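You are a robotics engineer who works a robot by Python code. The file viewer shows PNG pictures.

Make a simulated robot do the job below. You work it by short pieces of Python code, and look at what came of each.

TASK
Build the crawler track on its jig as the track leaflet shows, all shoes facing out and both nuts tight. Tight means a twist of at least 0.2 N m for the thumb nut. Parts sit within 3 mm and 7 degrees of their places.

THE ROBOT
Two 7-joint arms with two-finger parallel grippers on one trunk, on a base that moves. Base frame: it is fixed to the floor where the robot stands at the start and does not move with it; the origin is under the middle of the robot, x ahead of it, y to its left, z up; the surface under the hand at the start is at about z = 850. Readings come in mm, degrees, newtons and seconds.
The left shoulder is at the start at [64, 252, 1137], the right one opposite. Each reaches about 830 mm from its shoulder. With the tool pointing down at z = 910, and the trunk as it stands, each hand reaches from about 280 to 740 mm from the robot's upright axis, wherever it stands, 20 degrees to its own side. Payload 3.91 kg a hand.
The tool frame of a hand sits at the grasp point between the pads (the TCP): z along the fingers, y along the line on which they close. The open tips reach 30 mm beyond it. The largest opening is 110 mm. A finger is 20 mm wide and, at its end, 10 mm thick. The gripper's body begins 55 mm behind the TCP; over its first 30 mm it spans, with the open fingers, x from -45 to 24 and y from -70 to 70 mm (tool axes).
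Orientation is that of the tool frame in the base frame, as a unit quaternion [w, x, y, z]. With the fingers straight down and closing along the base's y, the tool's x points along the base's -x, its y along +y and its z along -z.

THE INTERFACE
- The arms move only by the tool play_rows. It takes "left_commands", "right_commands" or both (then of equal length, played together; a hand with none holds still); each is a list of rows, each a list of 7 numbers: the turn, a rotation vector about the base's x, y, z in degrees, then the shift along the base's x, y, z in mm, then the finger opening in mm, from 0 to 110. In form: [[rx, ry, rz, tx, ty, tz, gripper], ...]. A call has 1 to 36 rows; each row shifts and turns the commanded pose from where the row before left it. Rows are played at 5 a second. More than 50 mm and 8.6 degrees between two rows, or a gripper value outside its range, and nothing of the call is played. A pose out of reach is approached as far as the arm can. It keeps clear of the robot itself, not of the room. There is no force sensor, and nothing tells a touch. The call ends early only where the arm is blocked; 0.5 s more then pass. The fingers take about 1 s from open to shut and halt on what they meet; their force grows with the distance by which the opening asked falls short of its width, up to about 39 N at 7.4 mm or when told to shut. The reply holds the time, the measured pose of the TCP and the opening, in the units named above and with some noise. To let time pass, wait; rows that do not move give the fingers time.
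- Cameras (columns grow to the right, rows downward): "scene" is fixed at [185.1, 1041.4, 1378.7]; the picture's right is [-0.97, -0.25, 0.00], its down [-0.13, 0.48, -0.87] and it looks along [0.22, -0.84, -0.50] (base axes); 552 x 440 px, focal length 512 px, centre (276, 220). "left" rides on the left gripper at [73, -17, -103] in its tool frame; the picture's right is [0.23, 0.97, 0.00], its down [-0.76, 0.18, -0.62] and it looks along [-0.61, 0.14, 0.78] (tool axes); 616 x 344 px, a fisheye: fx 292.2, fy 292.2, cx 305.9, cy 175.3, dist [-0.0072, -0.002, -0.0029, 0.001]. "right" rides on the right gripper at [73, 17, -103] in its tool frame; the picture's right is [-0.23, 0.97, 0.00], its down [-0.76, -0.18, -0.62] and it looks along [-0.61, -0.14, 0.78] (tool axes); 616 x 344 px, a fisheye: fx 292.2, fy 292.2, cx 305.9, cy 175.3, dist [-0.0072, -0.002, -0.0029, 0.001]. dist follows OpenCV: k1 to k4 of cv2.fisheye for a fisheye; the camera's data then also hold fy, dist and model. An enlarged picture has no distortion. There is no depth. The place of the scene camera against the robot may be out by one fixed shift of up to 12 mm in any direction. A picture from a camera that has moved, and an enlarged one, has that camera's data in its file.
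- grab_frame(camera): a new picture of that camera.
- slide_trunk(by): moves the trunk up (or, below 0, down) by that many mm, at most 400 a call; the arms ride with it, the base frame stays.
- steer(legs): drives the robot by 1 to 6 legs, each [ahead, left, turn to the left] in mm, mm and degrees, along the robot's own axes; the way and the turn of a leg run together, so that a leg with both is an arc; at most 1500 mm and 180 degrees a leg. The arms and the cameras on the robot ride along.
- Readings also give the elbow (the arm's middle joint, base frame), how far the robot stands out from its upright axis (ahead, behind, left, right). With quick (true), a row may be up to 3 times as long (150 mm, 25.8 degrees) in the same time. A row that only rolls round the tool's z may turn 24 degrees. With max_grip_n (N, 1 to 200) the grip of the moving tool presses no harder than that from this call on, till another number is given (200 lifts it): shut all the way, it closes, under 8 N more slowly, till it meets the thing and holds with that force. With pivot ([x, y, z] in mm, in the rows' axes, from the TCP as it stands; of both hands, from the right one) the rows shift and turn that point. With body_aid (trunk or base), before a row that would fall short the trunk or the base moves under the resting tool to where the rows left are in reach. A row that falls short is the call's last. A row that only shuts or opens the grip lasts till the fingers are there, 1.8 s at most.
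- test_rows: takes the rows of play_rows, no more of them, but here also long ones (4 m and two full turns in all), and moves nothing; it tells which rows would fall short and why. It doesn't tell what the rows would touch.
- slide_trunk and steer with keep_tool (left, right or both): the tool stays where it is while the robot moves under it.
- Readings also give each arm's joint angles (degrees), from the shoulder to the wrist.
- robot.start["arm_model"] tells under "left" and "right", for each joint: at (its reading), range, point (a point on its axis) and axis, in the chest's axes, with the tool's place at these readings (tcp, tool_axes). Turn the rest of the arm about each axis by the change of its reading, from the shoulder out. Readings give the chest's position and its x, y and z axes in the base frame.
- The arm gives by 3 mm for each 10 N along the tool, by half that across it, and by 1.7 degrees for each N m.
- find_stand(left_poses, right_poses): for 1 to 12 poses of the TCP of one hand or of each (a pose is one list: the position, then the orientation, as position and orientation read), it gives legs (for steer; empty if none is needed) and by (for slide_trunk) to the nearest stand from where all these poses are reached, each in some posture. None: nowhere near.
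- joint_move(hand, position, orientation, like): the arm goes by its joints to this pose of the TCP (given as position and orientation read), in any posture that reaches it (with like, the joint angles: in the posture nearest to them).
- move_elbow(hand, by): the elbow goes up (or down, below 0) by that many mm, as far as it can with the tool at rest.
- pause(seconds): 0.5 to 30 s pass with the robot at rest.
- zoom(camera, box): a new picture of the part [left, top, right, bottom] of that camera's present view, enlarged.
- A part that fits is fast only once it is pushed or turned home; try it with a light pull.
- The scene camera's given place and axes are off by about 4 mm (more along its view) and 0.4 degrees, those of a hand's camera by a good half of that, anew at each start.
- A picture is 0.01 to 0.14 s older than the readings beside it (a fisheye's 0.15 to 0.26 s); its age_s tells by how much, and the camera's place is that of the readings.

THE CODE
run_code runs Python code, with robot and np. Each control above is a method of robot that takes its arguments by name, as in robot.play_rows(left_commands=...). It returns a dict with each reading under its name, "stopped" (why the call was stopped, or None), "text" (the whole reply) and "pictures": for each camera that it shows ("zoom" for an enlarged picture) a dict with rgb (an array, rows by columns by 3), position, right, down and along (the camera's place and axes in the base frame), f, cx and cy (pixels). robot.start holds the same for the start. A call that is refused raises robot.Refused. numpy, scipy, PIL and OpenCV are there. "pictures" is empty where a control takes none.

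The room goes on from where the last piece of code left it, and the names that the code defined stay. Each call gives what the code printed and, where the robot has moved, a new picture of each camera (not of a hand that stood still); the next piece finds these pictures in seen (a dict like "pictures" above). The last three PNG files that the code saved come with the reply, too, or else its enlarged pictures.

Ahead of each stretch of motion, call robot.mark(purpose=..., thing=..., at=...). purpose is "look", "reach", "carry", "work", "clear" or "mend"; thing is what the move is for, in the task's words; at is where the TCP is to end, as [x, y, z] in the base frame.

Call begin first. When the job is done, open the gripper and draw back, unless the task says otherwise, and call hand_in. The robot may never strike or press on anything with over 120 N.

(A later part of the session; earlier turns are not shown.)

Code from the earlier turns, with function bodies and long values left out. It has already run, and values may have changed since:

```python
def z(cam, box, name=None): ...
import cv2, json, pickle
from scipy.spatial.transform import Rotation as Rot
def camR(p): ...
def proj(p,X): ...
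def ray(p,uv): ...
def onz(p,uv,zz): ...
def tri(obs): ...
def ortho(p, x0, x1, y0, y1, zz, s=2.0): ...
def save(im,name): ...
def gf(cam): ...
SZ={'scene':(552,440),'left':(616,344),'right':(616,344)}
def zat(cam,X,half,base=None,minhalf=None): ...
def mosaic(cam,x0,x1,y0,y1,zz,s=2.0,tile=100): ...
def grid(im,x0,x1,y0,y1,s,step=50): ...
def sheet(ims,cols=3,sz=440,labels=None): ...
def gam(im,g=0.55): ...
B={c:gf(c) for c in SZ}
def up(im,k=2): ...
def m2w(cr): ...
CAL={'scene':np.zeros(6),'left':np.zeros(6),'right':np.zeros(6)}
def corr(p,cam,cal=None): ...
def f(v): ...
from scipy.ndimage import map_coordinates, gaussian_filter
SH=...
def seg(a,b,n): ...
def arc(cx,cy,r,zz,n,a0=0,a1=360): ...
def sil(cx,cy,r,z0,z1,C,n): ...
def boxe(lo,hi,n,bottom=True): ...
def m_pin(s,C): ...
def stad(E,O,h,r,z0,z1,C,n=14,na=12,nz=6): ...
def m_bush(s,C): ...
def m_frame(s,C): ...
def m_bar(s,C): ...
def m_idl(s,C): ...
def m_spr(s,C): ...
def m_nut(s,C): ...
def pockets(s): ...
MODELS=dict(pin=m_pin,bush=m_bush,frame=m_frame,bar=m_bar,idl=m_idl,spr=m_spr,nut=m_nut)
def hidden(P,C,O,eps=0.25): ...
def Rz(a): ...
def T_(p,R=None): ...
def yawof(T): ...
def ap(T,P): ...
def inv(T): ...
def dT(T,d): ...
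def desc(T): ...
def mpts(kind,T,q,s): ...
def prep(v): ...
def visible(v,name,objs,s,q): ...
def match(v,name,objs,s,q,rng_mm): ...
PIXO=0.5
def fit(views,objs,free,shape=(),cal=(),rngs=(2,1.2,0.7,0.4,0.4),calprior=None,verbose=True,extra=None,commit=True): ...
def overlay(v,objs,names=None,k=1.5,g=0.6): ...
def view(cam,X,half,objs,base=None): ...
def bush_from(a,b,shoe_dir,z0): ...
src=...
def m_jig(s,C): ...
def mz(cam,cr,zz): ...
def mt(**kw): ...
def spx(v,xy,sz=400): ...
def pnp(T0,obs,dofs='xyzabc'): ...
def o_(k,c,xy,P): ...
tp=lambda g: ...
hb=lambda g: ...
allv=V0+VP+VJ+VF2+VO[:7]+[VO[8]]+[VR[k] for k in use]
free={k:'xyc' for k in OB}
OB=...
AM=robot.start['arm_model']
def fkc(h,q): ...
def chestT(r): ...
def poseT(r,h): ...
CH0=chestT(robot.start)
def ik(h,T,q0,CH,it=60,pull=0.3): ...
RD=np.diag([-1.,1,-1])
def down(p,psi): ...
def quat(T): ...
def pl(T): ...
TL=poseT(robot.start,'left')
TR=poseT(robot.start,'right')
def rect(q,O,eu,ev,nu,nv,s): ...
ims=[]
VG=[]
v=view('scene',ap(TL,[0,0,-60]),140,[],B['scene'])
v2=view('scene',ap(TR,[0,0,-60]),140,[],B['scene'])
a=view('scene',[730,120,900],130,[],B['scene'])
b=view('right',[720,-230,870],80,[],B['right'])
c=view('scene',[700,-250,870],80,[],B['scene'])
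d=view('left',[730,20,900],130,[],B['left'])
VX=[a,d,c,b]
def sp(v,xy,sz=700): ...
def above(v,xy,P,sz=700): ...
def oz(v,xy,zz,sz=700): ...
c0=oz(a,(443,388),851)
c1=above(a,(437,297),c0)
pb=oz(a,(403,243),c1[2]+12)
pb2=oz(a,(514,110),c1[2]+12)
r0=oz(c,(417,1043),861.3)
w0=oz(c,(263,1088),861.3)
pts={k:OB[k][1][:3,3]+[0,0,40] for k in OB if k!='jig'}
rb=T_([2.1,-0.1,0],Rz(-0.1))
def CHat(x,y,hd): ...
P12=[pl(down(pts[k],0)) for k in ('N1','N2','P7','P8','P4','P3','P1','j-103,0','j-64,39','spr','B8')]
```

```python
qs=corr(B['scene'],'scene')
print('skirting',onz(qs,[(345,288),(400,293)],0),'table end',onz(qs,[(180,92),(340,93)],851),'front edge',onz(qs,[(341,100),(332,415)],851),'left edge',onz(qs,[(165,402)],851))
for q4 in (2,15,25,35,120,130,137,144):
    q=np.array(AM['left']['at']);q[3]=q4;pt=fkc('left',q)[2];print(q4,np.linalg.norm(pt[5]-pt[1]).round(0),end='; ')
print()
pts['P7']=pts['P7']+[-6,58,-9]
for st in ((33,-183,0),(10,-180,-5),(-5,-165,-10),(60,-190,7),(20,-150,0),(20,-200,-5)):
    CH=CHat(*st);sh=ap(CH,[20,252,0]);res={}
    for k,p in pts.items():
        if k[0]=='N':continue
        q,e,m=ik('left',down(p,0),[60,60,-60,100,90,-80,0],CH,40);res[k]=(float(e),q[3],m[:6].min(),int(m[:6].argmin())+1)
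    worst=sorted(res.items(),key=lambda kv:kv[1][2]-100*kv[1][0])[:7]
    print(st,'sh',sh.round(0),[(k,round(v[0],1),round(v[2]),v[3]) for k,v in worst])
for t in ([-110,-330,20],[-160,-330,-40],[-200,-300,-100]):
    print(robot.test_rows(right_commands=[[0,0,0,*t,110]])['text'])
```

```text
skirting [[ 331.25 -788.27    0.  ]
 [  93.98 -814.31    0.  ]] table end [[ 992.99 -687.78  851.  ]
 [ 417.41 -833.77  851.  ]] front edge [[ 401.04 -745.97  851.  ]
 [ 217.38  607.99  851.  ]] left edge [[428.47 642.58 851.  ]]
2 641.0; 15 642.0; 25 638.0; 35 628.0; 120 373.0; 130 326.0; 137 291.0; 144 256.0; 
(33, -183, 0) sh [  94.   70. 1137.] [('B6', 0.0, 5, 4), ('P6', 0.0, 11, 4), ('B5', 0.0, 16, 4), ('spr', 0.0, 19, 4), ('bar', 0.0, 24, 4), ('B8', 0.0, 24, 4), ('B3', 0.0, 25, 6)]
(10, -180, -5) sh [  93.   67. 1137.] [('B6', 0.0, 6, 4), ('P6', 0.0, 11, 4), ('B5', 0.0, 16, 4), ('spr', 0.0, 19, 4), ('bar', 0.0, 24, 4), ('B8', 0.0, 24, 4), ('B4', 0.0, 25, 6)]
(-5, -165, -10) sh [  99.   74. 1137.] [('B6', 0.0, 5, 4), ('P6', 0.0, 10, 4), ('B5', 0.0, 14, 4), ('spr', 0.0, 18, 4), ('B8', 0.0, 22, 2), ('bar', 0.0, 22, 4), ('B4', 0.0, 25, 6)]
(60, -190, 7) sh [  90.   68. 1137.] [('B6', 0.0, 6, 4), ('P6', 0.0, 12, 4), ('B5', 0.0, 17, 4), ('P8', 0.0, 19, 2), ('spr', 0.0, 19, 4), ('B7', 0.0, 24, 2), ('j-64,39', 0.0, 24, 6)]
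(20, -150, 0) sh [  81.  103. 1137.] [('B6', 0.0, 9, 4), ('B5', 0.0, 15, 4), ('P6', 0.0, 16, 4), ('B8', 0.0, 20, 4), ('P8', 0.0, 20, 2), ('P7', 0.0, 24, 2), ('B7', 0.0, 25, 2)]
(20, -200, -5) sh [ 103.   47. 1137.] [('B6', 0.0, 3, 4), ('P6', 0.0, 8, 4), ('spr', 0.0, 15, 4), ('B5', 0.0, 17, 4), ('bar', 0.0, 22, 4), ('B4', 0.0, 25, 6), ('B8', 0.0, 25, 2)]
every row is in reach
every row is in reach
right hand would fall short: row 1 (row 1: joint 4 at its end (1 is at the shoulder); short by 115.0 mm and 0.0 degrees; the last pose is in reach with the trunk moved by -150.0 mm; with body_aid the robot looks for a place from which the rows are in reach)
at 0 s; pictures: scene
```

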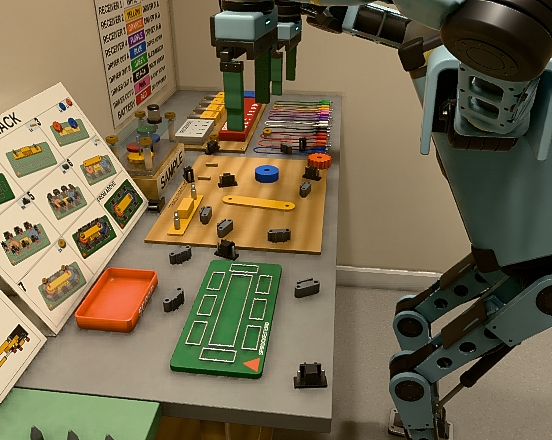

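```python
src2=r'''
LOG=[]
def upd(r):
    ST['r']=r
    for h in ('left','right'): ST[h]=poseT(r,h)
    ST['q']=np.array(r['left_joint angles']);ST['CH']=chestT(r);ST['w']=r['left_width']
def psi_of(R,near=0):
    """R = tilt * Rz(psi) * RD ; gives psi nearest to near, and the tilt as a rotation vector"""
    a=-R[:,2];ax=np.cross([0,0,1],a);s=np.linalg.norm(ax);t=ax/max(s,1e-12)*np.arctan2(s,a[2])
    M=Rot.from_rotvec(-t).as_matrix()@R@RD;p=np.degrees(np.arctan2(M[1,0],M[0,0]))
    return near+(p-near+180)%360-180,t
def R_of(psi,t): return Rot.from_rotvec(t).as_matrix()@Rz(psi)@RD
def curve(P,rad):
    P=[np.array(p,float) for p in P];out=[P[0]]
    rad=np.broadcast_to(rad,(max(len(P)-2,1),))
    for i in range(1,len(P)-1):
        a,b=P[i-1]-P[i],P[i+1]-P[i];la,lb=np.linalg.norm(a),np.linalg.norm(b)
        if la<1e-6 or lb<1e-6: out.append(P[i]);continue
        ra=min(rad[i-1],la*(0.75 if i==1 else 0.5));rb=min(rad[i-1],lb*(0.75 if i==len(P)-2 else 0.5))
        A,Bq=P[i]+a/la*ra,P[i]+b/lb*rb
        for t in np.linspace(0,1,16): out.append((1-t)**2*A+2*t*(1-t)*P[i]+t*t*Bq)
    out.append(P[-1]);out=np.array(out);s=np.r_[0,np.cumsum(np.linalg.norm(np.diff(out,axis=0),axis=1))]
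    return out,s
def plan(T0,psi0,T1,psi1,w0,w1,via=(),rad=60,r0=0.,r1=0.,wr=(0.15,0.8),vmax=46,acc=13,rmax=8.2,vend=4,vstart=None):
    """one flowing stretch; the turn is made between r0 mm after the start and r1 mm before the end"""
    pts,s=curve([T0[:3,3],*via,T1[:3,3]],rad);L=s[-1]
    _,t0=psi_of(T0[:3,:3]);psi1,t1=psi_of(T1[:3,:3],psi1);psi0,_=psi_of(T0[:3,:3],psi0)
    N=600;u=np.linspace(0,1,N+1);ss=u*L
    P=np.stack([np.interp(ss,s,pts[:,i]) for i in range(3)],1) if L>1e-6 else np.tile(pts[0],(N+1,1))
    if L>r0+r1+1: f=np.clip((ss-r0)/(L-r0-r1),0,1)
    else: f=u
    e=0.15;f=np.where(f<e,f*f/(2*e),np.where(f>1-e,1-e-(1-f)**2/(2*e),f-e/2))/(1-e)
    Rs=Rot.from_rotvec(t0[None]*(1-f[:,None])+t1[None]*f[:,None])*Rot.from_euler('z',(psi0+(psi1-psi0)*f)[:,None],degrees=True)*Rot.from_matrix(RD)
    da=np.degrees((Rs[1:]*Rs[:-1].inv()).magnitude());ds=np.linalg.norm(np.diff(P,axis=0),axis=1);sm=(ss[1:]+ss[:-1])/2
    v=np.minimum(vmax,np.minimum(np.sqrt((vstart or vend)**2+2*acc*sm),np.sqrt(vend**2+2*acc*(L-sm))))
    dt=np.maximum(np.maximum(ds/v,da/rmax),1e-9);tt=np.r_[0,np.cumsum(dt)];n=max(1,int(np.ceil(tt[-1]-1e-6)))
    idx=np.round(np.interp(np.linspace(0,tt[-1],n+1),tt,np.arange(N+1))).astype(int);idx[-1]=N;idx[0]=0
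    out=[]
    for k in idx[1:]:
        g=np.clip((u[k]-wr[0])/max(wr[1]-wr[0],1e-6),0,1)
        out.append((T_(P[k],Rs[int(k)].as_matrix()),w0+(w1-w0)*g))
    return out
def torows(T0,seq):
    rows=[]
    for T,w in seq:
        rv=np.degrees(Rot.from_matrix(T[:3,:3]@T0[:3,:3].T).as_rotvec())
        rows.append([float(round(x,4)) for x in (*rv,*(T[:3,3]-T0[:3,3]),w)]);T0=T
    return rows
def diffT(A,Bm): return np.r_[A[:3,3]-Bm[:3,3],np.degrees(Rot.from_matrix(A[:3,:3]@Bm[:3,:3].T).as_rotvec())]
def test(seq,h='left'):
    rows=torows(CMD[h],seq)
    if len(rows)>36:
        k=int(np.ceil(len(seq)/36));rows=torows(CMD[h],seq[:-1][k-1::k]+[seq[-1]])[-36:] if 0 else torows(CMD[h],[seq[i] for i in sorted(set(np.linspace(0,len(seq)-1,36).round().astype(int)))])
    return robot.test_rows(**{h+'_commands':rows})['text']
def run(seq,h='left',check=True,**kw):
    if check:
        t=test(seq,h)
        if 'every row is in reach' not in t: raise RuntimeError(t)
    for i in range(0,len(seq),36):
        part=seq[i:i+36];rows=torows(CMD[h],part)
        r=robot.play_rows(**{h+'_commands':rows},**kw);upd(r);LOG.append((part[-1][0],r['text']))
        for T,w in part: CMD['psi_'+h]=psi_of(T[:3,:3],CMD['psi_'+h])[0]
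        CMD[h]=part[-1][0];CMD['w_'+h]=part[-1][1]
        if r['stopped']:
            print(r['text']);raise RuntimeError('stopped: %s'%r['stopped'])
    print('t=%.1f n=%d meas-cmd'%(r['t'],len(seq)),np.round(diffT(ST[h],CMD[h]),2).tolist(),'w',r[h+'_width'],'psi %.0f'%CMD['psi_'+h],'q',np.round(r[h+'_joint angles']).astype(int).tolist())
    return r
def to(T1,psi1=None,w=None,h='left',frm=None,**kw):
    T0,p0,w0=frm if frm else (CMD[h],CMD['psi_'+h],CMD['w_'+h])
    return plan(T0,p0,T1,p0 if psi1 is None else psi1,w0,w0 if w is None else w,**kw)
def end(seq,psi): return (seq[-1][0],psi_of(seq[-1][0][:3,:3],psi)[0],seq[-1][1])
def shift(T,d): U=T.copy();U[:3,3]+=np.asarray(d,float);return U
def mark(p,t,T): robot.mark(purpose=p,thing=t,at=[float(round(x,1)) for x in (T[:3,3] if np.ndim(T)==2 else T)])
'''
exec(src2)
ST={};upd(robot.start)
CMD={'left':down(ST['left'][:3,3],0),'right':down(ST['right'][:3,3],0),'psi_left':0.,'psi_right':0.,'w_left':110.,'w_right':110.}
Tp=down([345,-320,1150],0)
seq=to(Tp,h='right');print(np.array(torows(CMD['right'],seq)))
mark('clear','idle right hand, out of the way of the track parts',Tp)
r=run(seq,'right');print(r['text'])
```

```text
[[  0.     0.     0.    -2.46  -9.14   0.87 110.  ]
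 [  0.     0.     0.    -5.37 -19.89   1.89 110.  ]
 [  0.     0.     0.    -8.27 -30.64   2.92 110.  ]
 [  0.     0.     0.   -10.73 -39.77   3.79 110.  ]
 [  0.     0.     0.   -11.16 -41.39   3.94 110.  ]
 [  0.     0.     0.   -11.02 -40.85   3.89 110.  ]
 [  0.     0.     0.   -11.16 -41.39   3.94 110.  ]
 [  0.     0.     0.   -10.73 -39.77   3.79 110.  ]
 [  0.     0.     0.    -8.27 -30.64   2.92 110.  ]
 [  0.     0.     0.    -5.37 -19.89   1.89 110.  ]
 [  0.     0.     0.    -2.46  -9.14   0.87 110.  ]]
t=2.7 n=11 meas-cmd [0.3, -1.0, -1.0, 0.0, 0.0, 0.0] w 110.0 psi 0 q [138, 69, -74, 124, 119, -114, 63]
t: 2.7
left_position: [378.3, 414.8, 1192.0]
left_orientation: [0.0, 0.0, 1.0, 0.0]
left_width: 110.0
left_joint angles: [23.8, 121.0, 24.3, 106.8, 126.0, -98.5, 27.1]
left_elbow: [99.5, 533.8, 1317.5]
right_position: [345.3, -321.0, 1149.0]
right_orientation: [0.0, 0.0, 1.0, 0.0]
right_width: 110.0
right_joint angles: [138.4, 69.2, -74.5, 124.5, 118.8, -114.0, 62.7]
right_elbow: [193.5, -552.4, 1201.3]
right joints allow a turn about the tool's z of: [110.0, -230.0]
trunk travel left (down, up): [-400.0, 114.0]
robot x, y, heading: [2.1, -0.1, -0.1]
stands out: [428.0, 290.0, 610.0, 624.0]
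chest position: [45.0, 0.3, 1148.0]
chest axes: [[0.8947, 0.0, -0.4466], [0.0, 1.0, 0.0], [0.4466, 0.0, 0.8947]]
at 3 s; pictures: scene, right
```

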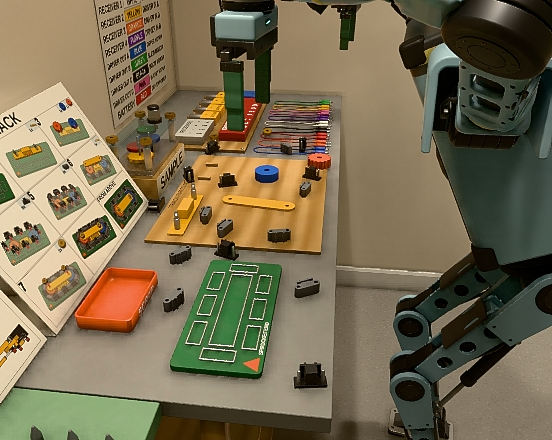

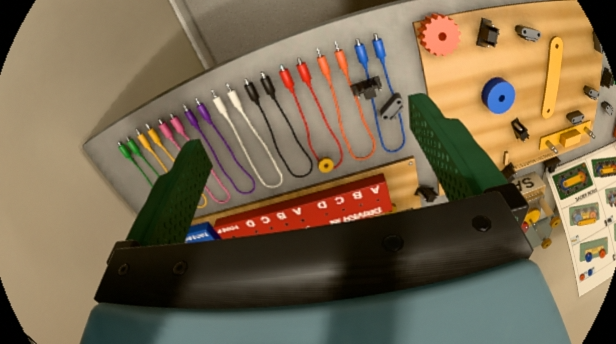

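```python
qr=corr(seen['right'],'right')
print('table corner',onz(qr,[(84,145)],851),'skirting',onz(qr,[(205,60),(178,5)],0))
VR2=[view('right',OB[k][1][:3,3]+[0,0,10],34 if k[0]!='N' else 24,[k]) for k in ('P8','B7','N2','spr','P6','B6','idl')]
o=fit(VR2,OB,{k:'xyc' if k not in('N2','idl') else 'xy' for k in ('P8','B7','N2','spr','P6','B6','idl')},rngs=(2,1.5,1,0.6),commit=False)
for k in ('P8','B7','N2','spr','P6','B6','idl'): print(k,diffT(o[k][1],OB[k][1]))
for q in ([55,12,-5,125,60,-30,60],[50,12,-10,130,70,-40,60],[60,15,-15,130,90,-50,60],[65,15,-10,135,100,-70,60]):
    F,ax,pt=fkc('right',q);F=ST['CH']@F;print(q,'tcp',F[:3,3].round(0),'z',F[:3,2],'x',F[:3,0],'elbow',ap(ST['CH'],pt[3]).round(0),'wrist',ap(ST['CH'],pt[5]).round(0))
save(sheet([overlay(v,o) for v in VR2],4,400),'a')
```

```text
table corner [[ 405.96 -791.83  851.  ]] skirting [[ 496.45 -819.24    0.  ]
 [ 209.02 -851.45    0.  ]]
P8 p=[ 438.41 -250.95  854.51] yaw=100.46 up=[0.064, 0.014, 0.998] tilt=3.77 | r 189/216 0.08
B7 p=[ 473.78 -217.4   853.04] yaw=-43.21 up=[0.036, -0.113, 0.993] tilt=6.82 | r 139/160 0.07
N2 p=[ 561.46 -337.17  853.43] yaw=0.11 up=[-0.134, 0.236, 0.963] tilt=15.74 | r 106/122 0.11
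spr p=[ 369.93 -139.06  859.07] yaw=5.24 up=[-0.002, 0.001, 1.0] tilt=0.12 | r 120/120 0.04
P6 p=[372.58 -60.86 858.91] yaw=-15.51 up=[0.0, 0.0, 1.0] tilt=0.00 | r 186/207 0.10
B6 p=[369.9   25.28 858.96] yaw=-97.98 up=[0.0, 0.0, 1.0] tilt=0.00 | r 151/184 0.10
idl p=[477.42 -30.84 858.82] yaw=0.00 up=[0.0, 0.0, 1.0] tilt=0.00 | r 139/147 0.06
P8 [ 0.2  -0.92  0.    0.    0.    0.09]
B7 [ 0.08 -1.33  0.    0.   -0.    0.03]
N2 [ 0.12 -1.28  0.    0.    0.    0.  ]
spr [ 0.02 -1.23  0.   -0.    0.   -0.08]
P6 [ 0.09 -1.27  0.    0.    0.   -0.11]
B6 [-0.03 -1.9   0.    0.    0.    0.07]
idl [-0.08 -1.5   0.    0.    0.    0.  ]
[55, 12, -5, 125, 60, -30, 60] tcp [ 531. -158. 1224.] z [0.63 0.56 0.55] x [-0.57  0.8  -0.16] elbow [ 245. -318.  867.] wrist [ 412. -264. 1120.]
[50, 12, -10, 130, 70, -40, 60] tcp [ 480.  -89. 1175.] z [0.5  0.77 0.4 ] x [-0.8   0.58 -0.13] elbow [ 220. -316.  851.] wrist [ 386. -236. 1099.]
[60, 15, -15, 130, 90, -50, 60] tcp [ 413.  -42. 1204.] z [0.14 0.94 0.3 ] x [-0.96  0.2  -0.18] elbow [ 266. -330.  885.] wrist [ 387. -221. 1147.]
[65, 15, -10, 135, 100, -70, 60] tcp [ 342.  -53. 1202.] z [-0.09  0.99  0.06] x [-0.94 -0.07 -0.34] elbow [ 287. -333.  905.] wrist [ 360. -242. 1191.]
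at 3 s; pictures: a.png
```

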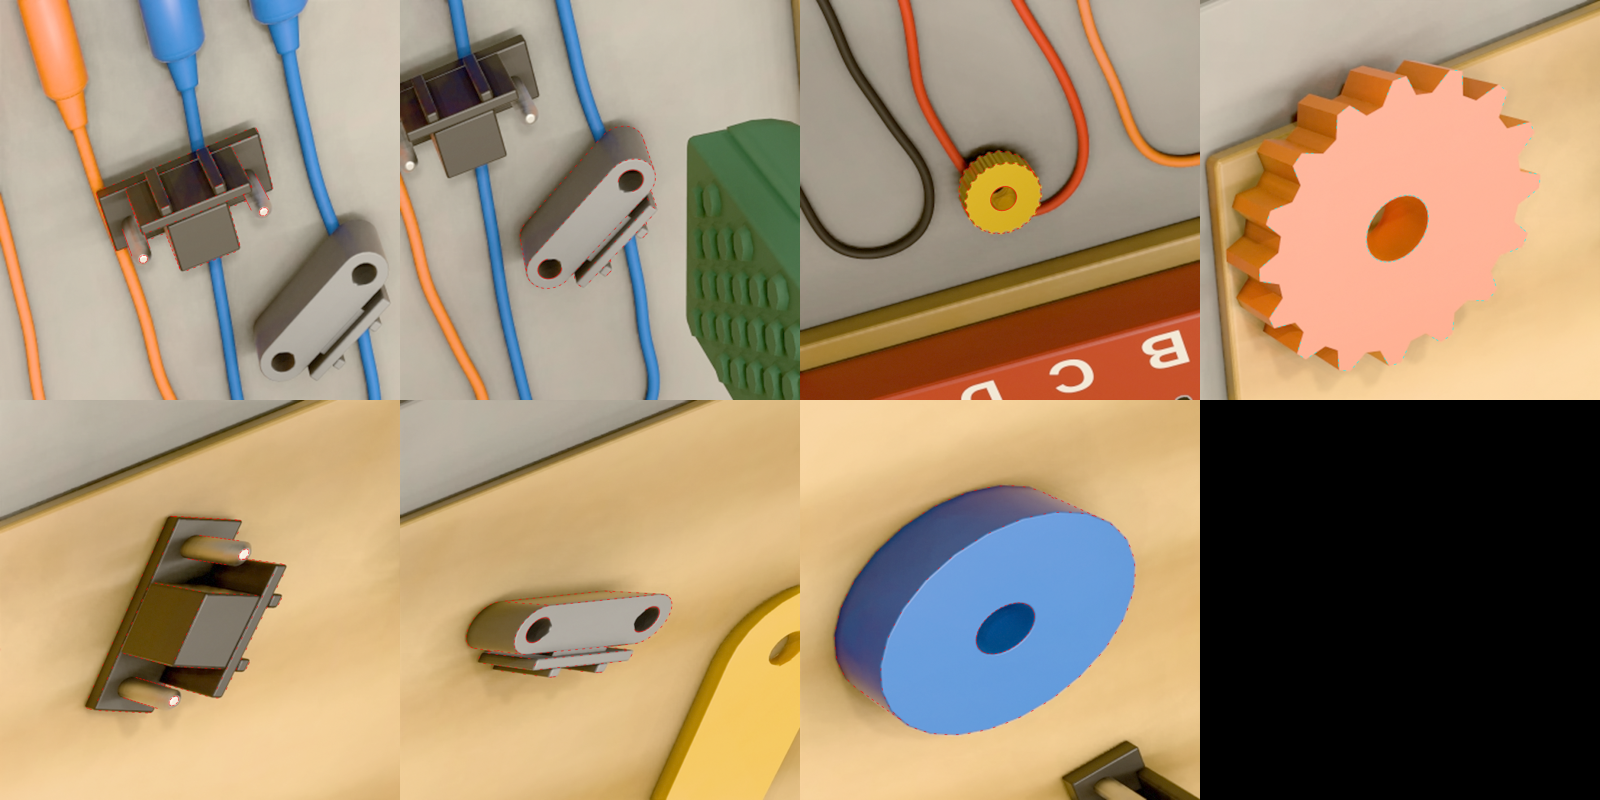

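```python
for p,el,yw in (([470,-350,1040],-20,0),([480,-370,1060],-10,-5),([470,-360,1020],-30,-5)):
    Tp=T_(p,Rz(yw)@Rot.from_euler('y',-(90+el),degrees=True).as_matrix()@RD)
    q,e,m=ik('right',Tp,[45,20,-10,125,90,-50,60],ST['CH']);pt=ap(ST['CH'],fkc('right',q)[2])
    print(p,q.round(0),e.round(2),m.min().round(0),'elbow',pt[3].round(0),'wrist',pt[5].round(0),Tp[:3,2])
print(ST['r']['left_orientation'],ST['r']['right_orientation'],seen['right']['right'].tolist())
```

```text
[470, -350, 1040] [ 24.  65.   5. 144.  23. -65.  53.] 8.14 0.0 elbow [  86. -554.  999.] wrist [ 295. -353. 1104.] [ 0.94  0.   -0.34]
[480, -370, 1060] [ 22.  59.   7. 144.  10. -62.  53.] 0.0 0.0 elbow [  80. -539.  969.] wrist [ 294. -354. 1093.] [ 0.98 -0.09 -0.17]
[470, -360, 1020] [ 35.  74.  -7. 143.  30. -71.  62.] 0.0 1.0 elbow [ 105. -571. 1051.] wrist [ 306. -346. 1115.] [ 0.86 -0.08 -0.5 ]
[0.0, 0.0, 1.0, 0.0] [0.0, 0.0, 1.0, 0.0] [0.2265, 0.974, 0.0011]
at 3 s; pictures: none, as the robot has not moved
```

```python
for q in ([30,10,10,125,0,-30,60],[35,10,15,125,0,-45,60],[40,10,15,125,20,-55,60],[40,8,20,130,10,-60,70]):
    F,ax,pt=fkc('right',q);F=ST['CH']@F;print(q,'tcp',F[:3,3].round(0),'z',F[:3,2],'x',F[:3,0],'elbow',ap(ST['CH'],pt[3]).round(0),'wrist',ap(ST['CH'],pt[5]).round(0))
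q0=np.array(ST['r']['right_joint angles']);q1=np.array([40,8,20,130,10,-60,70.])
for t in np.linspace(0,1,6):
    F,ax,pt=fkc('right',q0+(q1-q0)*t);F=ST['CH']@F;print(t,F[:3,3].round(0),ap(ST['CH'],pt[3]).round(0))
```

```text
[30, 10, 10, 125, 0, -30, 60] tcp [ 552. -364. 1021.] z [ 0.97 -0.16  0.17] x [ 0.23  0.75 -0.62] elbow [ 112. -315.  815.] wrist [ 367. -334.  988.]
[35, 10, 15, 125, 0, -45, 60] tcp [ 555. -413. 1021.] z [ 0.96 -0.28  0.01] x [ 0.23  0.76 -0.61] elbow [ 140. -317.  820.] wrist [ 373. -359. 1018.]
[40, 10, 15, 125, 20, -55, 60] tcp [ 572. -363. 1032.] z [ 1.   -0.02 -0.07] x [-0.01  0.92 -0.39] elbow [ 167. -317.  828.] wrist [ 382. -359. 1046.]
[40, 8, 20, 130, 10, -60, 70] tcp [ 541. -412. 1047.] z [ 0.97 -0.22 -0.08] x [ 0.19  0.94 -0.29] elbow [ 167. -308.  827.] wrist [ 356. -370. 1062.]
0.0 [ 344. -321. 1148.] [ 195. -553. 1201.]
0.2 [ 423. -238. 1142.] [ 264. -517. 1164.]
0.4 [ 479. -165. 1159.] [ 308. -473. 1087.]
0.6000000000000001 [ 527. -160. 1185.] [ 308. -423.  989.]
0.8 [ 567. -255. 1161.] [ 259. -367.  894.]
1.0 [ 541. -412. 1047.] [ 167. -308.  827.]
at 3 s; pictures: none, as the robot has not moved
```

```python
q1=[34,9,15,132,10,-55,70.]
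F=ST['CH']@fkc('right',q1)[0];print(F[:3,3])
mark('clear','idle right arm, tucked in for the sidestep to the track parts',F)
r=robot.joint_move(hand='right',position=pl(F)[:3],orientation=pl(F)[3:],like=q1);upd(r);print(r['text'])
```

```text
[ 534.83 -373.61 1025.81]
t: 6.9
left_position: [378.3, 414.8, 1192.0]
left_orientation: [0.0, 0.0, 1.0, 0.0]
left_width: 110.0
left_joint angles: [24.3, 121.2, 24.6, 106.4, 126.3, -98.9, 27.0]
left_elbow: [99.3, 528.3, 1318.8]
right_position: [536.6, -373.6, 1025.7]
right_orientation: [0.585, 0.46, 0.57, 0.347]
right_width: 110.0
right_joint angles: [46.1, 71.8, -31.6, 132.4, -13.3, -58.3, 153.2]
right_elbow: [125.1, -561.0, 1030.4]
trunk travel left (down, up): [-400.0, 114.0]
robot x, y, heading: [2.1, -0.1, -0.1]
stands out: [573.0, 291.0, 610.0, 640.0]
chest position: [46.0, -0.7, 1142.8]
chest axes: [[0.892, 0.0, -0.452], [0.0, 1.0, 0.0], [0.452, 0.0, 0.892]]
at 7 s; pictures: scene, right
```

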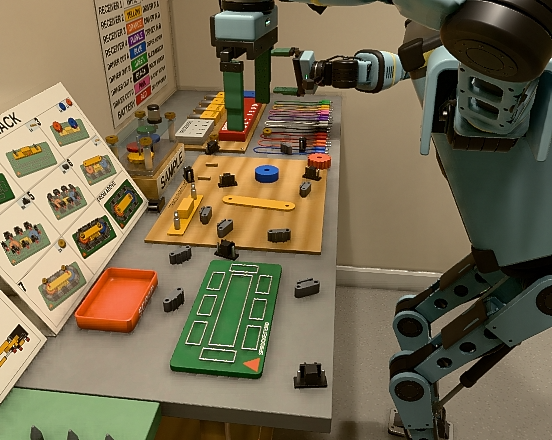

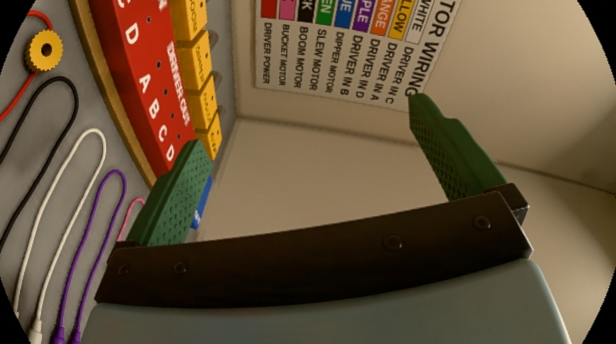

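```python
r=robot.move_elbow(hand='right',by=-200);upd(r);print(r['text'])
```

```text
t: 9.2
left_position: [378.2, 414.6, 1192.2]
left_orientation: [0.0, 0.0, 1.0, 0.0]
left_width: 110.0
left_joint angles: [24.2, 121.1, 24.5, 106.5, 126.2, -98.8, 27.0]
left_elbow: [98.0, 531.7, 1318.1]
right_position: [536.5, -373.4, 1025.6]
right_orientation: [0.586, 0.46, 0.57, 0.347]
right_width: 110.0
right_joint angles: [31.6, 23.1, 8.2, 132.3, 5.1, -53.9, 88.4]
right_elbow: [121.9, -387.2, 835.2]
trunk travel left (down, up): [-400.0, 114.0]
robot x, y, heading: [2.1, -0.1, -0.1]
stands out: [573.0, 291.0, 609.0, 454.0]
chest position: [46.9, -0.3, 1145.3]
chest axes: [[0.8928, 0.0001, -0.4505], [0.0, 1.0, 0.0002], [0.4505, -0.0002, 0.8928]]
at 9 s; pictures: scene
```

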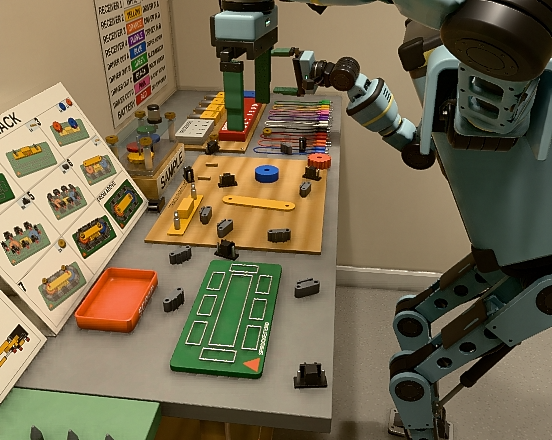

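```python
mark('reach','track frame (stand from which parts and jig are in reach)',[396,260,1192])
r=robot.steer(legs=[[18,-155,0]]);upd(r);print(r['text'])
```

```text
t: 11.5
left_position: [396.5, 260.1, 1193.6]
left_orientation: [0.0, -0.001, 1.0, 0.0]
left_width: 110.0
left_joint angles: [24.2, 121.1, 24.5, 106.5, 126.2, -98.8, 27.0]
left_elbow: [115.6, 373.9, 1316.7]
right_position: [554.4, -531.0, 1026.4]
right_orientation: [0.585, 0.46, 0.57, 0.347]
right_width: 110.0
right_joint angles: [31.6, 23.2, 8.2, 132.3, 5.0, -53.9, 88.5]
right_elbow: [138.8, -545.3, 836.0]
trunk travel left (down, up): [-400.0, 114.0]
robot x, y, heading: [14.1, -153.7, 0.1]
stands out: [573.0, 291.0, 609.0, 454.0]
chest position: [63.4, -156.6, 1144.4]
chest axes: [[0.8928, 0.0015, -0.4505], [-0.0014, 1.0, 0.0004], [0.4505, 0.0003, 0.8928]]
at 12 s; pictures: scene, right, left
```

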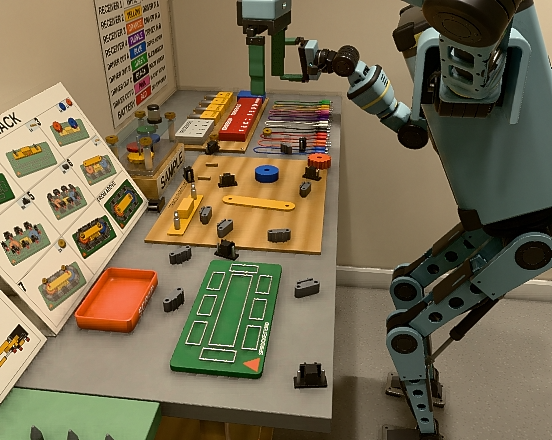

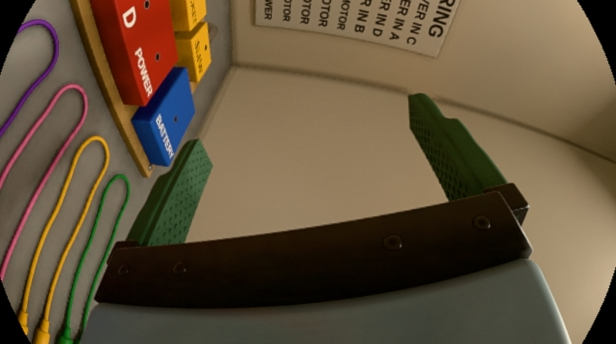

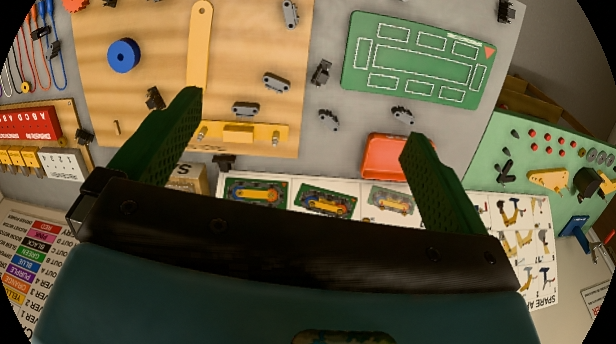

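```python
src3=r'''
SH.setdefault('g_x',9.6);SH.setdefault('g_o',0.5);SH.setdefault('g_z',30.)
def mk_grip(w):
    def m(s,C):
        E=[];O=[]
        for g in (-1,1):
            y=g*(w/2+s['g_o'])
            E.append(seg([-s['g_x']+1,y,s['g_z']],[s['g_x']-1,y,s['g_z']],14))
            for x in (-s['g_x'],s['g_x']): E.append(seg([x,y,-25],[x,y,s['g_z']-2],24))
            a,b=sorted((y,y+g*10));O.append(('b',[-s['g_x'],a,-55],[s['g_x'],b,s['g_z']]))
            a,b=sorted((y,y+g*15));O.append(('b',[-s['g_x'],a,-55],[s['g_x'],b,4]))
        O.append(('b',[-25,-64,-100],[24,64,-55]))
        return E,O
    return m
def gripobj(T,w):
    k='grip%.1f'%w;MODELS[k]=mk_grip(w);return (k,T)
'''
exec(src3)
src=src.replace("-0.3 if k2!='grip' else -1.5","-0.3 if k2[:4]!='grip' else -1.2")
keep=dict(SH);km=dict(MODELS);exec(src);SH.update(keep);MODELS.update(km)
def look(names,half=None,cam='left',objs=None,extra=()):
    objs=objs or OB;b=gf(cam);out=[]
    for k in names:
        kind,T=objs[k]
        spots={'jig':[([u,0,3],60) for u in (-85,-30,30,85)],'frame':[([u,0,18],42) for u in (-58,0,58)],'bar':[([u,0,3],38) for u in (-55,55)],'idl':[([0,0,12],42)],'spr':[([0,0,12],42)],'nut':[([0,0,7],20)]}.get(kind,[([0,3,12],31)])
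        for c,hf in spots:
            X=ap(T,c);uv=proj(corr(b,cam),X)[0]
            if not(-10<uv[0]<SZ[cam][0]+10 and -15<uv[1]<SZ[cam][1]): continue
            try: v=view(cam,X,half or hf,[k,*extra],b)
            except robot.Refused as e: v=None
            if v:
                v['occ']={'g':gripobj(ST['left'],ST['w'])};v['tool']=ST['left'].copy();v['t']=ST['r']['t'];out.append(v)
    return out
CMD['left']=down(ST['left'][:3,3],0.1)
VS1=look(['jig','frame','bar','idl','B1','B2','B3','B4','B5','P2','P3','P7','P1'])
o=fit(VS1,OB,{k:'xyc' for k in ('jig','frame','bar','B1','B2','B3','B4','B5','P2','P3','P7','P1')},rngs=(2,1.5,1,0.6),commit=False,verbose=False)
for k in ('jig','frame','bar','B1','B2','B3','B4','B5','P2','P3','P7','P1'): print(k,diffT(o[k][1],OB[k][1]),fit.info.get(k))
save(sheet([overlay(v,o) for v in VS1],5,320),'a')
# fingers
b=gf('left');VG1=[]
for g in (-1,1):
    v=view('left',ap(ST['left'],[0,g*55,10]),30,['g'],b);VG1.append(v)
og={'g':gripobj(ST['left'],110)}
save(sheet([overlay(v,og) for v in VG1],2,750),'b')
```

```text
jig [-1.29 -2.29  0.    0.    0.    0.01] ['l 137/140 0.05', 'l 203/205 0.05', 'l 180/197 0.07', 'l 125/153 0.08']
frame [-1.32 -1.46  0.    0.    0.    0.01] ['l 87/168 0.07', 'l 132/185 0.04', 'l 93/148 0.05']
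bar [-0.61 -1.15  0.    0.    0.    0.15] ['l 36/111 0.15', 'l 38/112 0.23']
B1 [-1.24 -2.4   0.    0.    0.   -0.08] ['l 155/173 0.10']
B2 [-1.22 -2.45  0.    0.    0.   -0.11] ['l 149/174 0.11']
B3 [-0.32  0.75  0.    0.    0.   -0.1 ] ['l 90/163 0.11']
B4 [-1.48  0.52  0.    0.    0.   -0.06] ['l 91/161 0.09']
B5 [0.05 0.43 0.   0.   0.   0.81] ['l 43/160 0.28']
P2 [-0.48 -0.34  0.    0.    0.   -0.85] ['l 96/214 0.23']
P3 [-1.79 -0.34  0.    0.   -0.   -0.31] ['l 83/161 0.17']
P7 [-0.68 -0.13  0.   -0.   -0.   -0.39] ['l 95/211 0.19']
P1 [ 1.13 -1.11  0.    0.    0.    0.35] ['l 92/206 0.10']
at 12 s; pictures: a.png, b.png
```

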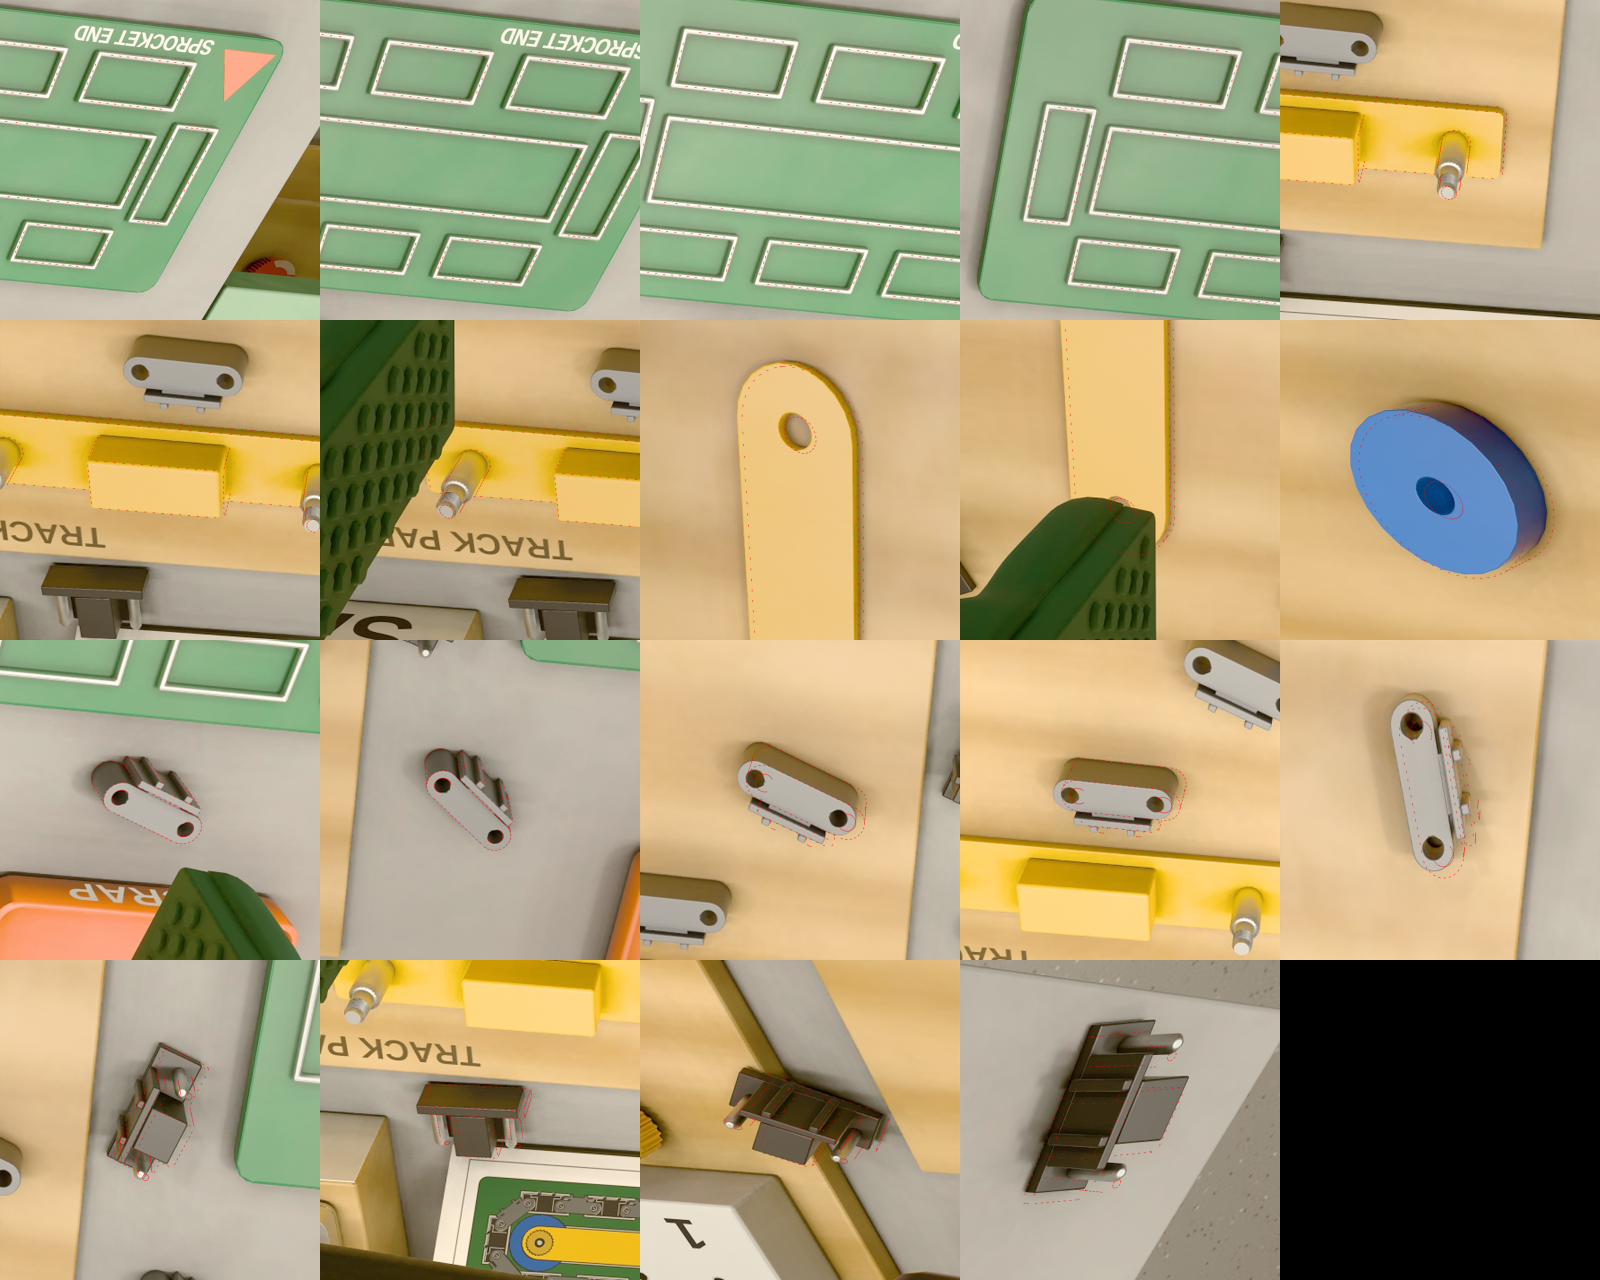

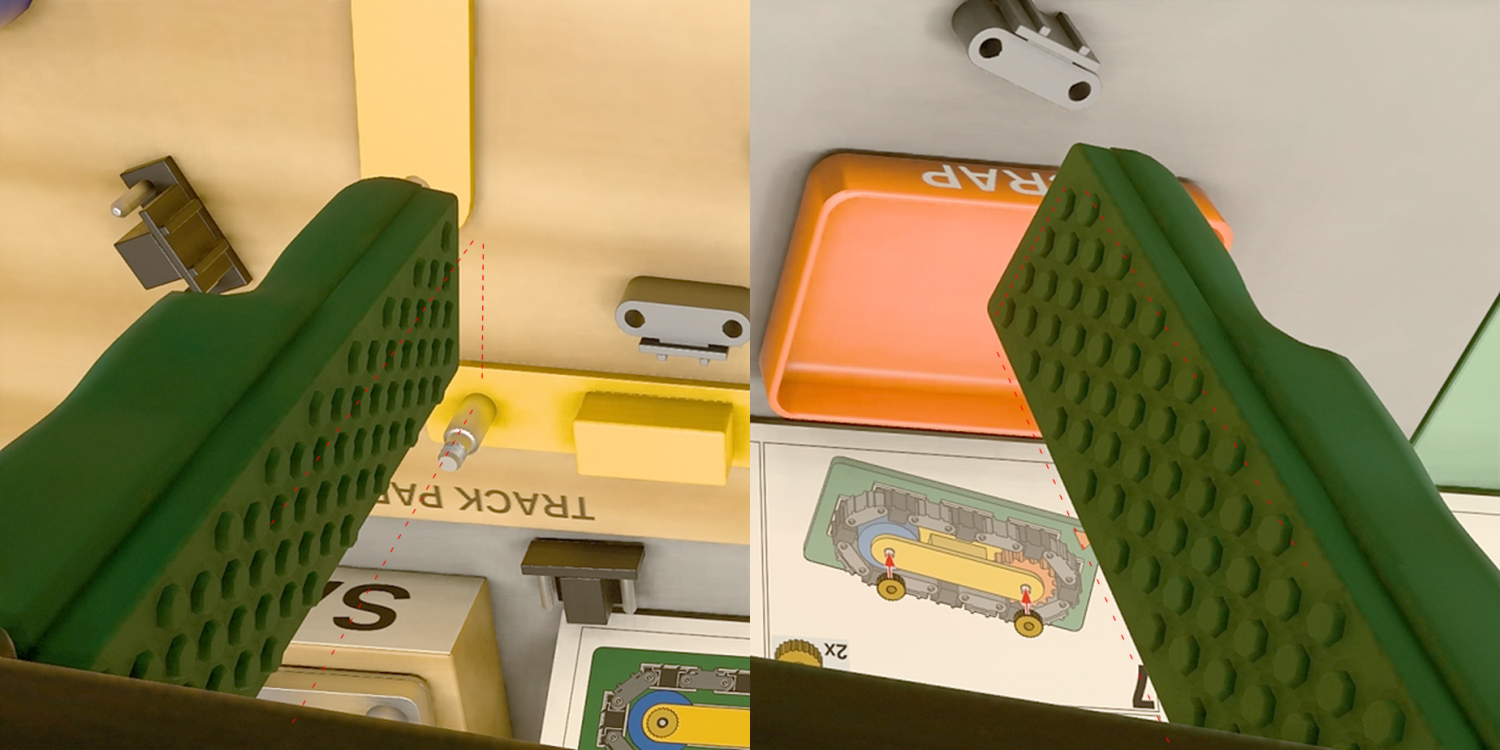

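```python
src=src.replace("q=corr(v['pic'],v['cam'],cl[v['cam']])","q=cq(v,cl)").replace("q=corr(v['pic'],v['cam'],c2[v['cam']])","q=cq(v,c2)").replace("q=corr(v['pic'],v['cam']);im=","q=cq(v,CAL);im=")
src=src.replace("if k==M[0]['cam']: cols","if k==M[0]['cam'] or k==M[0].get('stop'): cols")
src=src.replace("r+=list((c2[k]-(calprior or c0)[k])/(np.array([8,8,8,.4,.4,.4]) if k=='scene' else np.array([1.5,1.5,1.5,.2,.2,.2]))*0.3)","r+=list((c2[k]-(calprior or c0).get(k,0))/(np.array([8,8,8,.4,.4,.4]) if k=='scene' else np.array([1,1,1,.04,.04,.04]) if k[0]=='@' else np.array([2,2,2,.2,.2,.2]))*0.5)")
src+=r'''
def cq(v,cl=None):
    cl=cl or CAL;q=corr(v['pic'],v['cam'],cl[v['cam']]);k=v.get('stop')
    if k in cl:
        R=Rot.from_rotvec(np.radians(cl[k][3:])).as_matrix();c=v['tool'][:3,3]
        q['position']=c+cl[k][:3]+R@(q['position']-c)
        for a in ('right','down','along'): q[a]=R@q[a]
    return q
def coarse(views,objs,names,rng=4.,step=0.33,yaws=(0,),axes=None):
    """best common shift (two axes, default x and y) and turn of the named things"""
    axes=np.eye(3)[:2] if axes is None else np.asarray(axes,float)
    g=np.arange(-rng,rng+1e-6,step);A,Bq=np.meshgrid(g,g);D=A.reshape(-1,1)*axes[0]+Bq.reshape(-1,1)*axes[1];best=None
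    for yw in yaws:
        o=dict(objs)
        for k in names: T=objs[k][1];o[k]=(objs[k][0],T@T_([0,0,0],Rz(yw)))
        S=np.zeros(len(D));n=0
        for v in views:
            prep(v);q=cq(v)
            for k in v['objs']:
                if k not in names: continue
                uv,t,vis,sc=visible(v,k,o,SH,q)
                if vis.sum()<4: continue
                if 'gx' not in v:
                    sg=max(1,0.15*np.median(sc));G=[gaussian_filter(c,sg) for c in v['G']]
                    v['gx']=[np.gradient(c,axis=1) for c in G];v['gy']=[np.gradient(c,axis=0) for c in G];v['br']=np.minimum(G[0],G[2])
                W=ap(o[k][1],mpts(o[k][0],o[k][1],q,SH)[0])[vis];uv=uv[vis];t=t[vis]
                Jx=(proj(q,W+axes[0])-uv);Jy=(proj(q,W+axes[1])-uv)
                U=uv[None]+A.reshape(-1,1,1)*Jx[None]+Bq.reshape(-1,1,1)*Jy[None]
                h,w=v['br'].shape;X=np.clip(U[...,0].astype(int),0,w-1);Y=np.clip(U[...,1].astype(int),0,h-1)
                if o[k][0]=='jig': e=v['br'][Y,X]/50
                else: e=np.minimum(np.sqrt(np.sqrt(sum((gx[Y,X]*-t[:,1]+gy[Y,X]*t[:,0])**2 for gx,gy in zip(v['gx'],v['gy'])))),3)
                S+=e.sum(1);n+=len(t)
        if n==0: return objs
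        i=S.argmax()
        if best is None or S[i]/n>best[0]: best=(S[i]/n,D[i],o,yw)
    o=dict(best[2])
    for k in names: o[k]=(o[k][0],shift(o[k][1],best[1]))
    coarse.d=best[1];coarse.yaw=best[3];return o
'''
keep=dict(SH);km=dict(MODELS);exec(src);SH.update(keep);MODELS.update(km)
def newstop(views,names,objs=None,rng=4):
    objs=objs or OB;key='@%.1f'%views[0]['t']
    for v in views: v['stop']=key
    CAL[key]=np.zeros(6);coarse(views,objs,names,rng);CAL[key][:3]=-coarse.d
    fit(views,objs,{},cal=[key],calprior={},rngs=(1.2,0.8,0.5),verbose=False)
    print(key,'offset',np.round(CAL[key],2).tolist(),{k:v for k,v in fit.info.items()})
    return key
VS1=[v for v in VS1]
k1=newstop(VS1,['jig','frame','bar','idl','B1','B2','B3','B4','B5','P2','P1'])
for v in allv:
    if v['cam']=='left': v['stop']='@0';v['tool']=TL
CAL['@0']=np.zeros(6)
free['P3']='xyzc'
OB=fit(allv+VS1,OB,free,cal=['scene','left','right','@0',k1],calprior={},rngs=(1,0.7,0.5,0.4))
```

```text
@11.5 offset [0.76, 2.78, -0.53, -0.02, -0.09, -0.03] {'jig': ['l 140/140 0.02', 'l 205/205 0.02', 'l 194/197 0.03', 'l 153/153 0.03'], 'frame': ['l 150/167 0.07', 'l 161/187 0.06', 'l 129/150 0.05'], 'bar': ['l 91/111 0.13', 'l 79/111 0.05'], 'idl': ['l 118/146 0.08'], 'B1': ['l 152/173 0.09'], 'B2': ['l 155/174 0.09'], 'B3': ['l 151/163 0.08'], 'B4': ['l 148/160 0.05'], 'B5': ['l 118/160 0.17'], 'P2': ['l 148/214 0.12'], 'P3': ['l 59/161 0.32'], 'P7': ['l 182/211 0.09'], 'P1': ['l 184/206 0.09']}
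B1 p=[499.12 457.91 851.  ] yaw=77.48 up=[0.0, 0.0, 1.0] tilt=0.00 | s 145/159 0.07; l 150/182 0.12; r 132/178 0.12; l 152/173 0.09
B2 p=[541.16 334.89 851.04] yaw=57.28 up=[0.0, 0.0, 1.0] tilt=0.00 | s 159/170 0.05; l 161/184 0.06; r 170/194 0.11; l 156/174 0.09
B3 p=[488.32 236.73 858.98] yaw=-103.45 up=[0.0, 0.0, 1.0] tilt=0.00 | s 151/163 0.07; l 150/161 0.06; r 165/175 0.08; l 153/163 0.08
B4 p=[543.24 195.64 859.  ] yaw=-83.47 up=[0.0, 0.0, 1.0] tilt=0.00 | s 159/173 0.07; r 149/160 0.04; l 150/160 0.05
B5 p=[380.84 233.48 859.11] yaw=22.49 up=[0.0, 0.0, 1.0] tilt=0.00 | s 158/170 0.05; l 160/184 0.13; l 124/160 0.17
B6 p=[370.04  27.2  859.05] yaw=-98.04 up=[0.0, 0.0, 1.0] tilt=0.00 | s 161/172 0.07; l 149/175 0.08; r 95/132 0.13
P2 p=[464.56 303.86 851.21] yaw=168.11 up=[0.0, 0.0, 1.0] tilt=0.00 | s 176/207 0.09; l 150/213 0.06; r 184/209 0.10; l 149/214 0.11
P5 p=[556.44  30.79 858.94] yaw=29.67 up=[0.0, 0.0, 1.0] tilt=0.00 | s 173/201 0.11; l 180/200 0.09; r 157/197 0.10
P6 p=[372.6  -59.57 859.  ] yaw=-15.40 up=[0.0, 0.0, 1.0] tilt=0.00 | s 171/198 0.11; l 152/198 0.11; r 196/222 0.09
P4 p=[657.97  26.33 858.99] yaw=130.17 up=[0.0, 0.0, 1.0] tilt=0.00 | s 165/185 0.10; l 138/174 0.11; r 161/198 0.12
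jig p=[399.26 456.93 863.4 ] yaw=-82.36 up=[0.0, 0.0, 1.0] tilt=0.00 | s 175/175 0.02; s 252/252 0.03; s 238/238 0.02; s 173/173 0.07; l 132/132 0.02; l 193/193 0.02; l 192/192 0.04; l 132/135 0.14; r 225/225 0.03; r 232/232 0.04; r 232/232 0.04; l 140/140 0.02; l 205/205 0.02; l 194/197 0.02; l 153/153 0.03
frame p=[591.49 190.   858.92] yaw=-82.34 up=[0.0, 0.0, 1.0] tilt=0.00 | s 222/233 0.05; s 210/222 0.04; s 167/177 0.07; r 109/135 0.05; l 150/167 0.06; l 162/187 0.05; l 128/150 0.04
bar p=[459.57 105.69 858.89] yaw=0.64 up=[0.0, 0.0, 1.0] tilt=0.00 | s 216/231 0.08; l 190/230 0.09; r 200/226 0.09; l 91/111 0.10; l 79/111 0.04
idl p=[477.62 -29.27 858.93] yaw=0.00 up=[0.0, 0.0, 1.0] tilt=0.00 | s 146/148 0.06; l 138/147 0.07; r 134/144 0.09; l 125/146 0.08
spr p=[ 370.02 -137.81  859.16] yaw=5.32 up=[-0.002, 0.001, 1.0] tilt=0.12 | s 113/120 0.08; r 119/120 0.05
P1 p=[253.23 566.31 851.32] yaw=-162.82 up=[0.0, 0.0, 1.0] tilt=0.00 | s 179/202 0.08; l 94/108 0.08; l 194/206 0.08
P3 p=[658.22 165.44 863.83] yaw=-80.18 up=[0.985, 0.171, -0.0] tilt=90.01 | s 134/165 0.07; l 132/161 0.12
P7 p=[ 667.23 -160.79  858.25] yaw=62.49 up=[-0.032, 0.305, 0.952] tilt=17.83 | s 136/197 0.16; l 156/203 0.10; r 174/211 0.09; l 180/211 0.08
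P8 p=[ 438.33 -250.02  854.6 ] yaw=100.38 up=[0.064, 0.014, 0.998] tilt=3.76 | s 129/176 0.15; r 151/172 0.07
B7 p=[ 473.84 -216.06  853.12] yaw=-43.29 up=[0.036, -0.114, 0.993] tilt=6.85 | s 121/149 0.10; r 144/169 0.06
B8 p=[296.74 375.71 851.2 ] yaw=-142.32 up=[0.0, 0.0, 1.0] tilt=0.00 | s 158/158 0.04
N1 p=[ 686.74 -230.85  861.4 ] yaw=0.00 up=[0.0, -0.002, 1.0] tilt=0.10 | s 101/122 0.10; l 83/123 0.18; r 88/122 0.13
N2 p=[ 561.52 -335.93  853.5 ] yaw=0.11 up=[-0.137, 0.236, 0.962] tilt=15.84 | s 102/123 0.11; r 97/122 0.11
scene [4.207, 2.009, -8.686, 0.028, 0.335, -0.144]
left [-2.145, 0.864, -0.264, -0.141, 0.128, 0.167]
right [1.491, -1.153, -0.396, -0.106, 0.089, -0.118]
@0 [0.062, 0.001, 0.03, -0.002, 0.012, 0.001]
@11.5 [0.686, 2.767, -0.552, -0.023, -0.105, -0.029]
at 12 s; pictures: none, as the robot has not moved
```

```python
OFF=CAL[k1][:3].copy()     # map minus readings
def rd(T): return shift(T,-OFF)
Tf=OB['frame'][1]
psi=yawof(Tf)
Tg=rd(down(ap(Tf,[0,0,9.5+30]),psi))
Th=shift(Tg,[0,0,38])
seq=to(Th,psi,36,via=[Th[:3,3]+[0,0,70]],rad=90,r1=25)
mark('reach','track frame',Tg)
r=run(seq)
VS2=look(['frame','B4','B3','P3','B2','P2','bar','P4','P5'])
k2=newstop(VS2,['frame','B4','B3','P3','B2','P2','bar'])
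save(sheet([overlay(v,OB) for v in VS2],4,400),'a')
```

```text
t=14.8 n=14 meas-cmd [-1.1, -0.83, -1.87, 0.15, 0.17, 0.21] w 35.8 psi -82 q [-38, 138, 46, 84, 113, -68, -53]
@14.8 offset [0.07, -2.0, -1.71, -0.02, 0.06, 0.04] {'frame': ['l 121/136 0.06', 'l 117/145 0.09', 'l 99/113 0.06'], 'B4': ['l 161/174 0.11'], 'P3': ['l 89/112 0.14'], 'bar': ['l 89/102 0.15', 'l 93/104 0.12']}
at 15 s; pictures: scene, left, a.png
```

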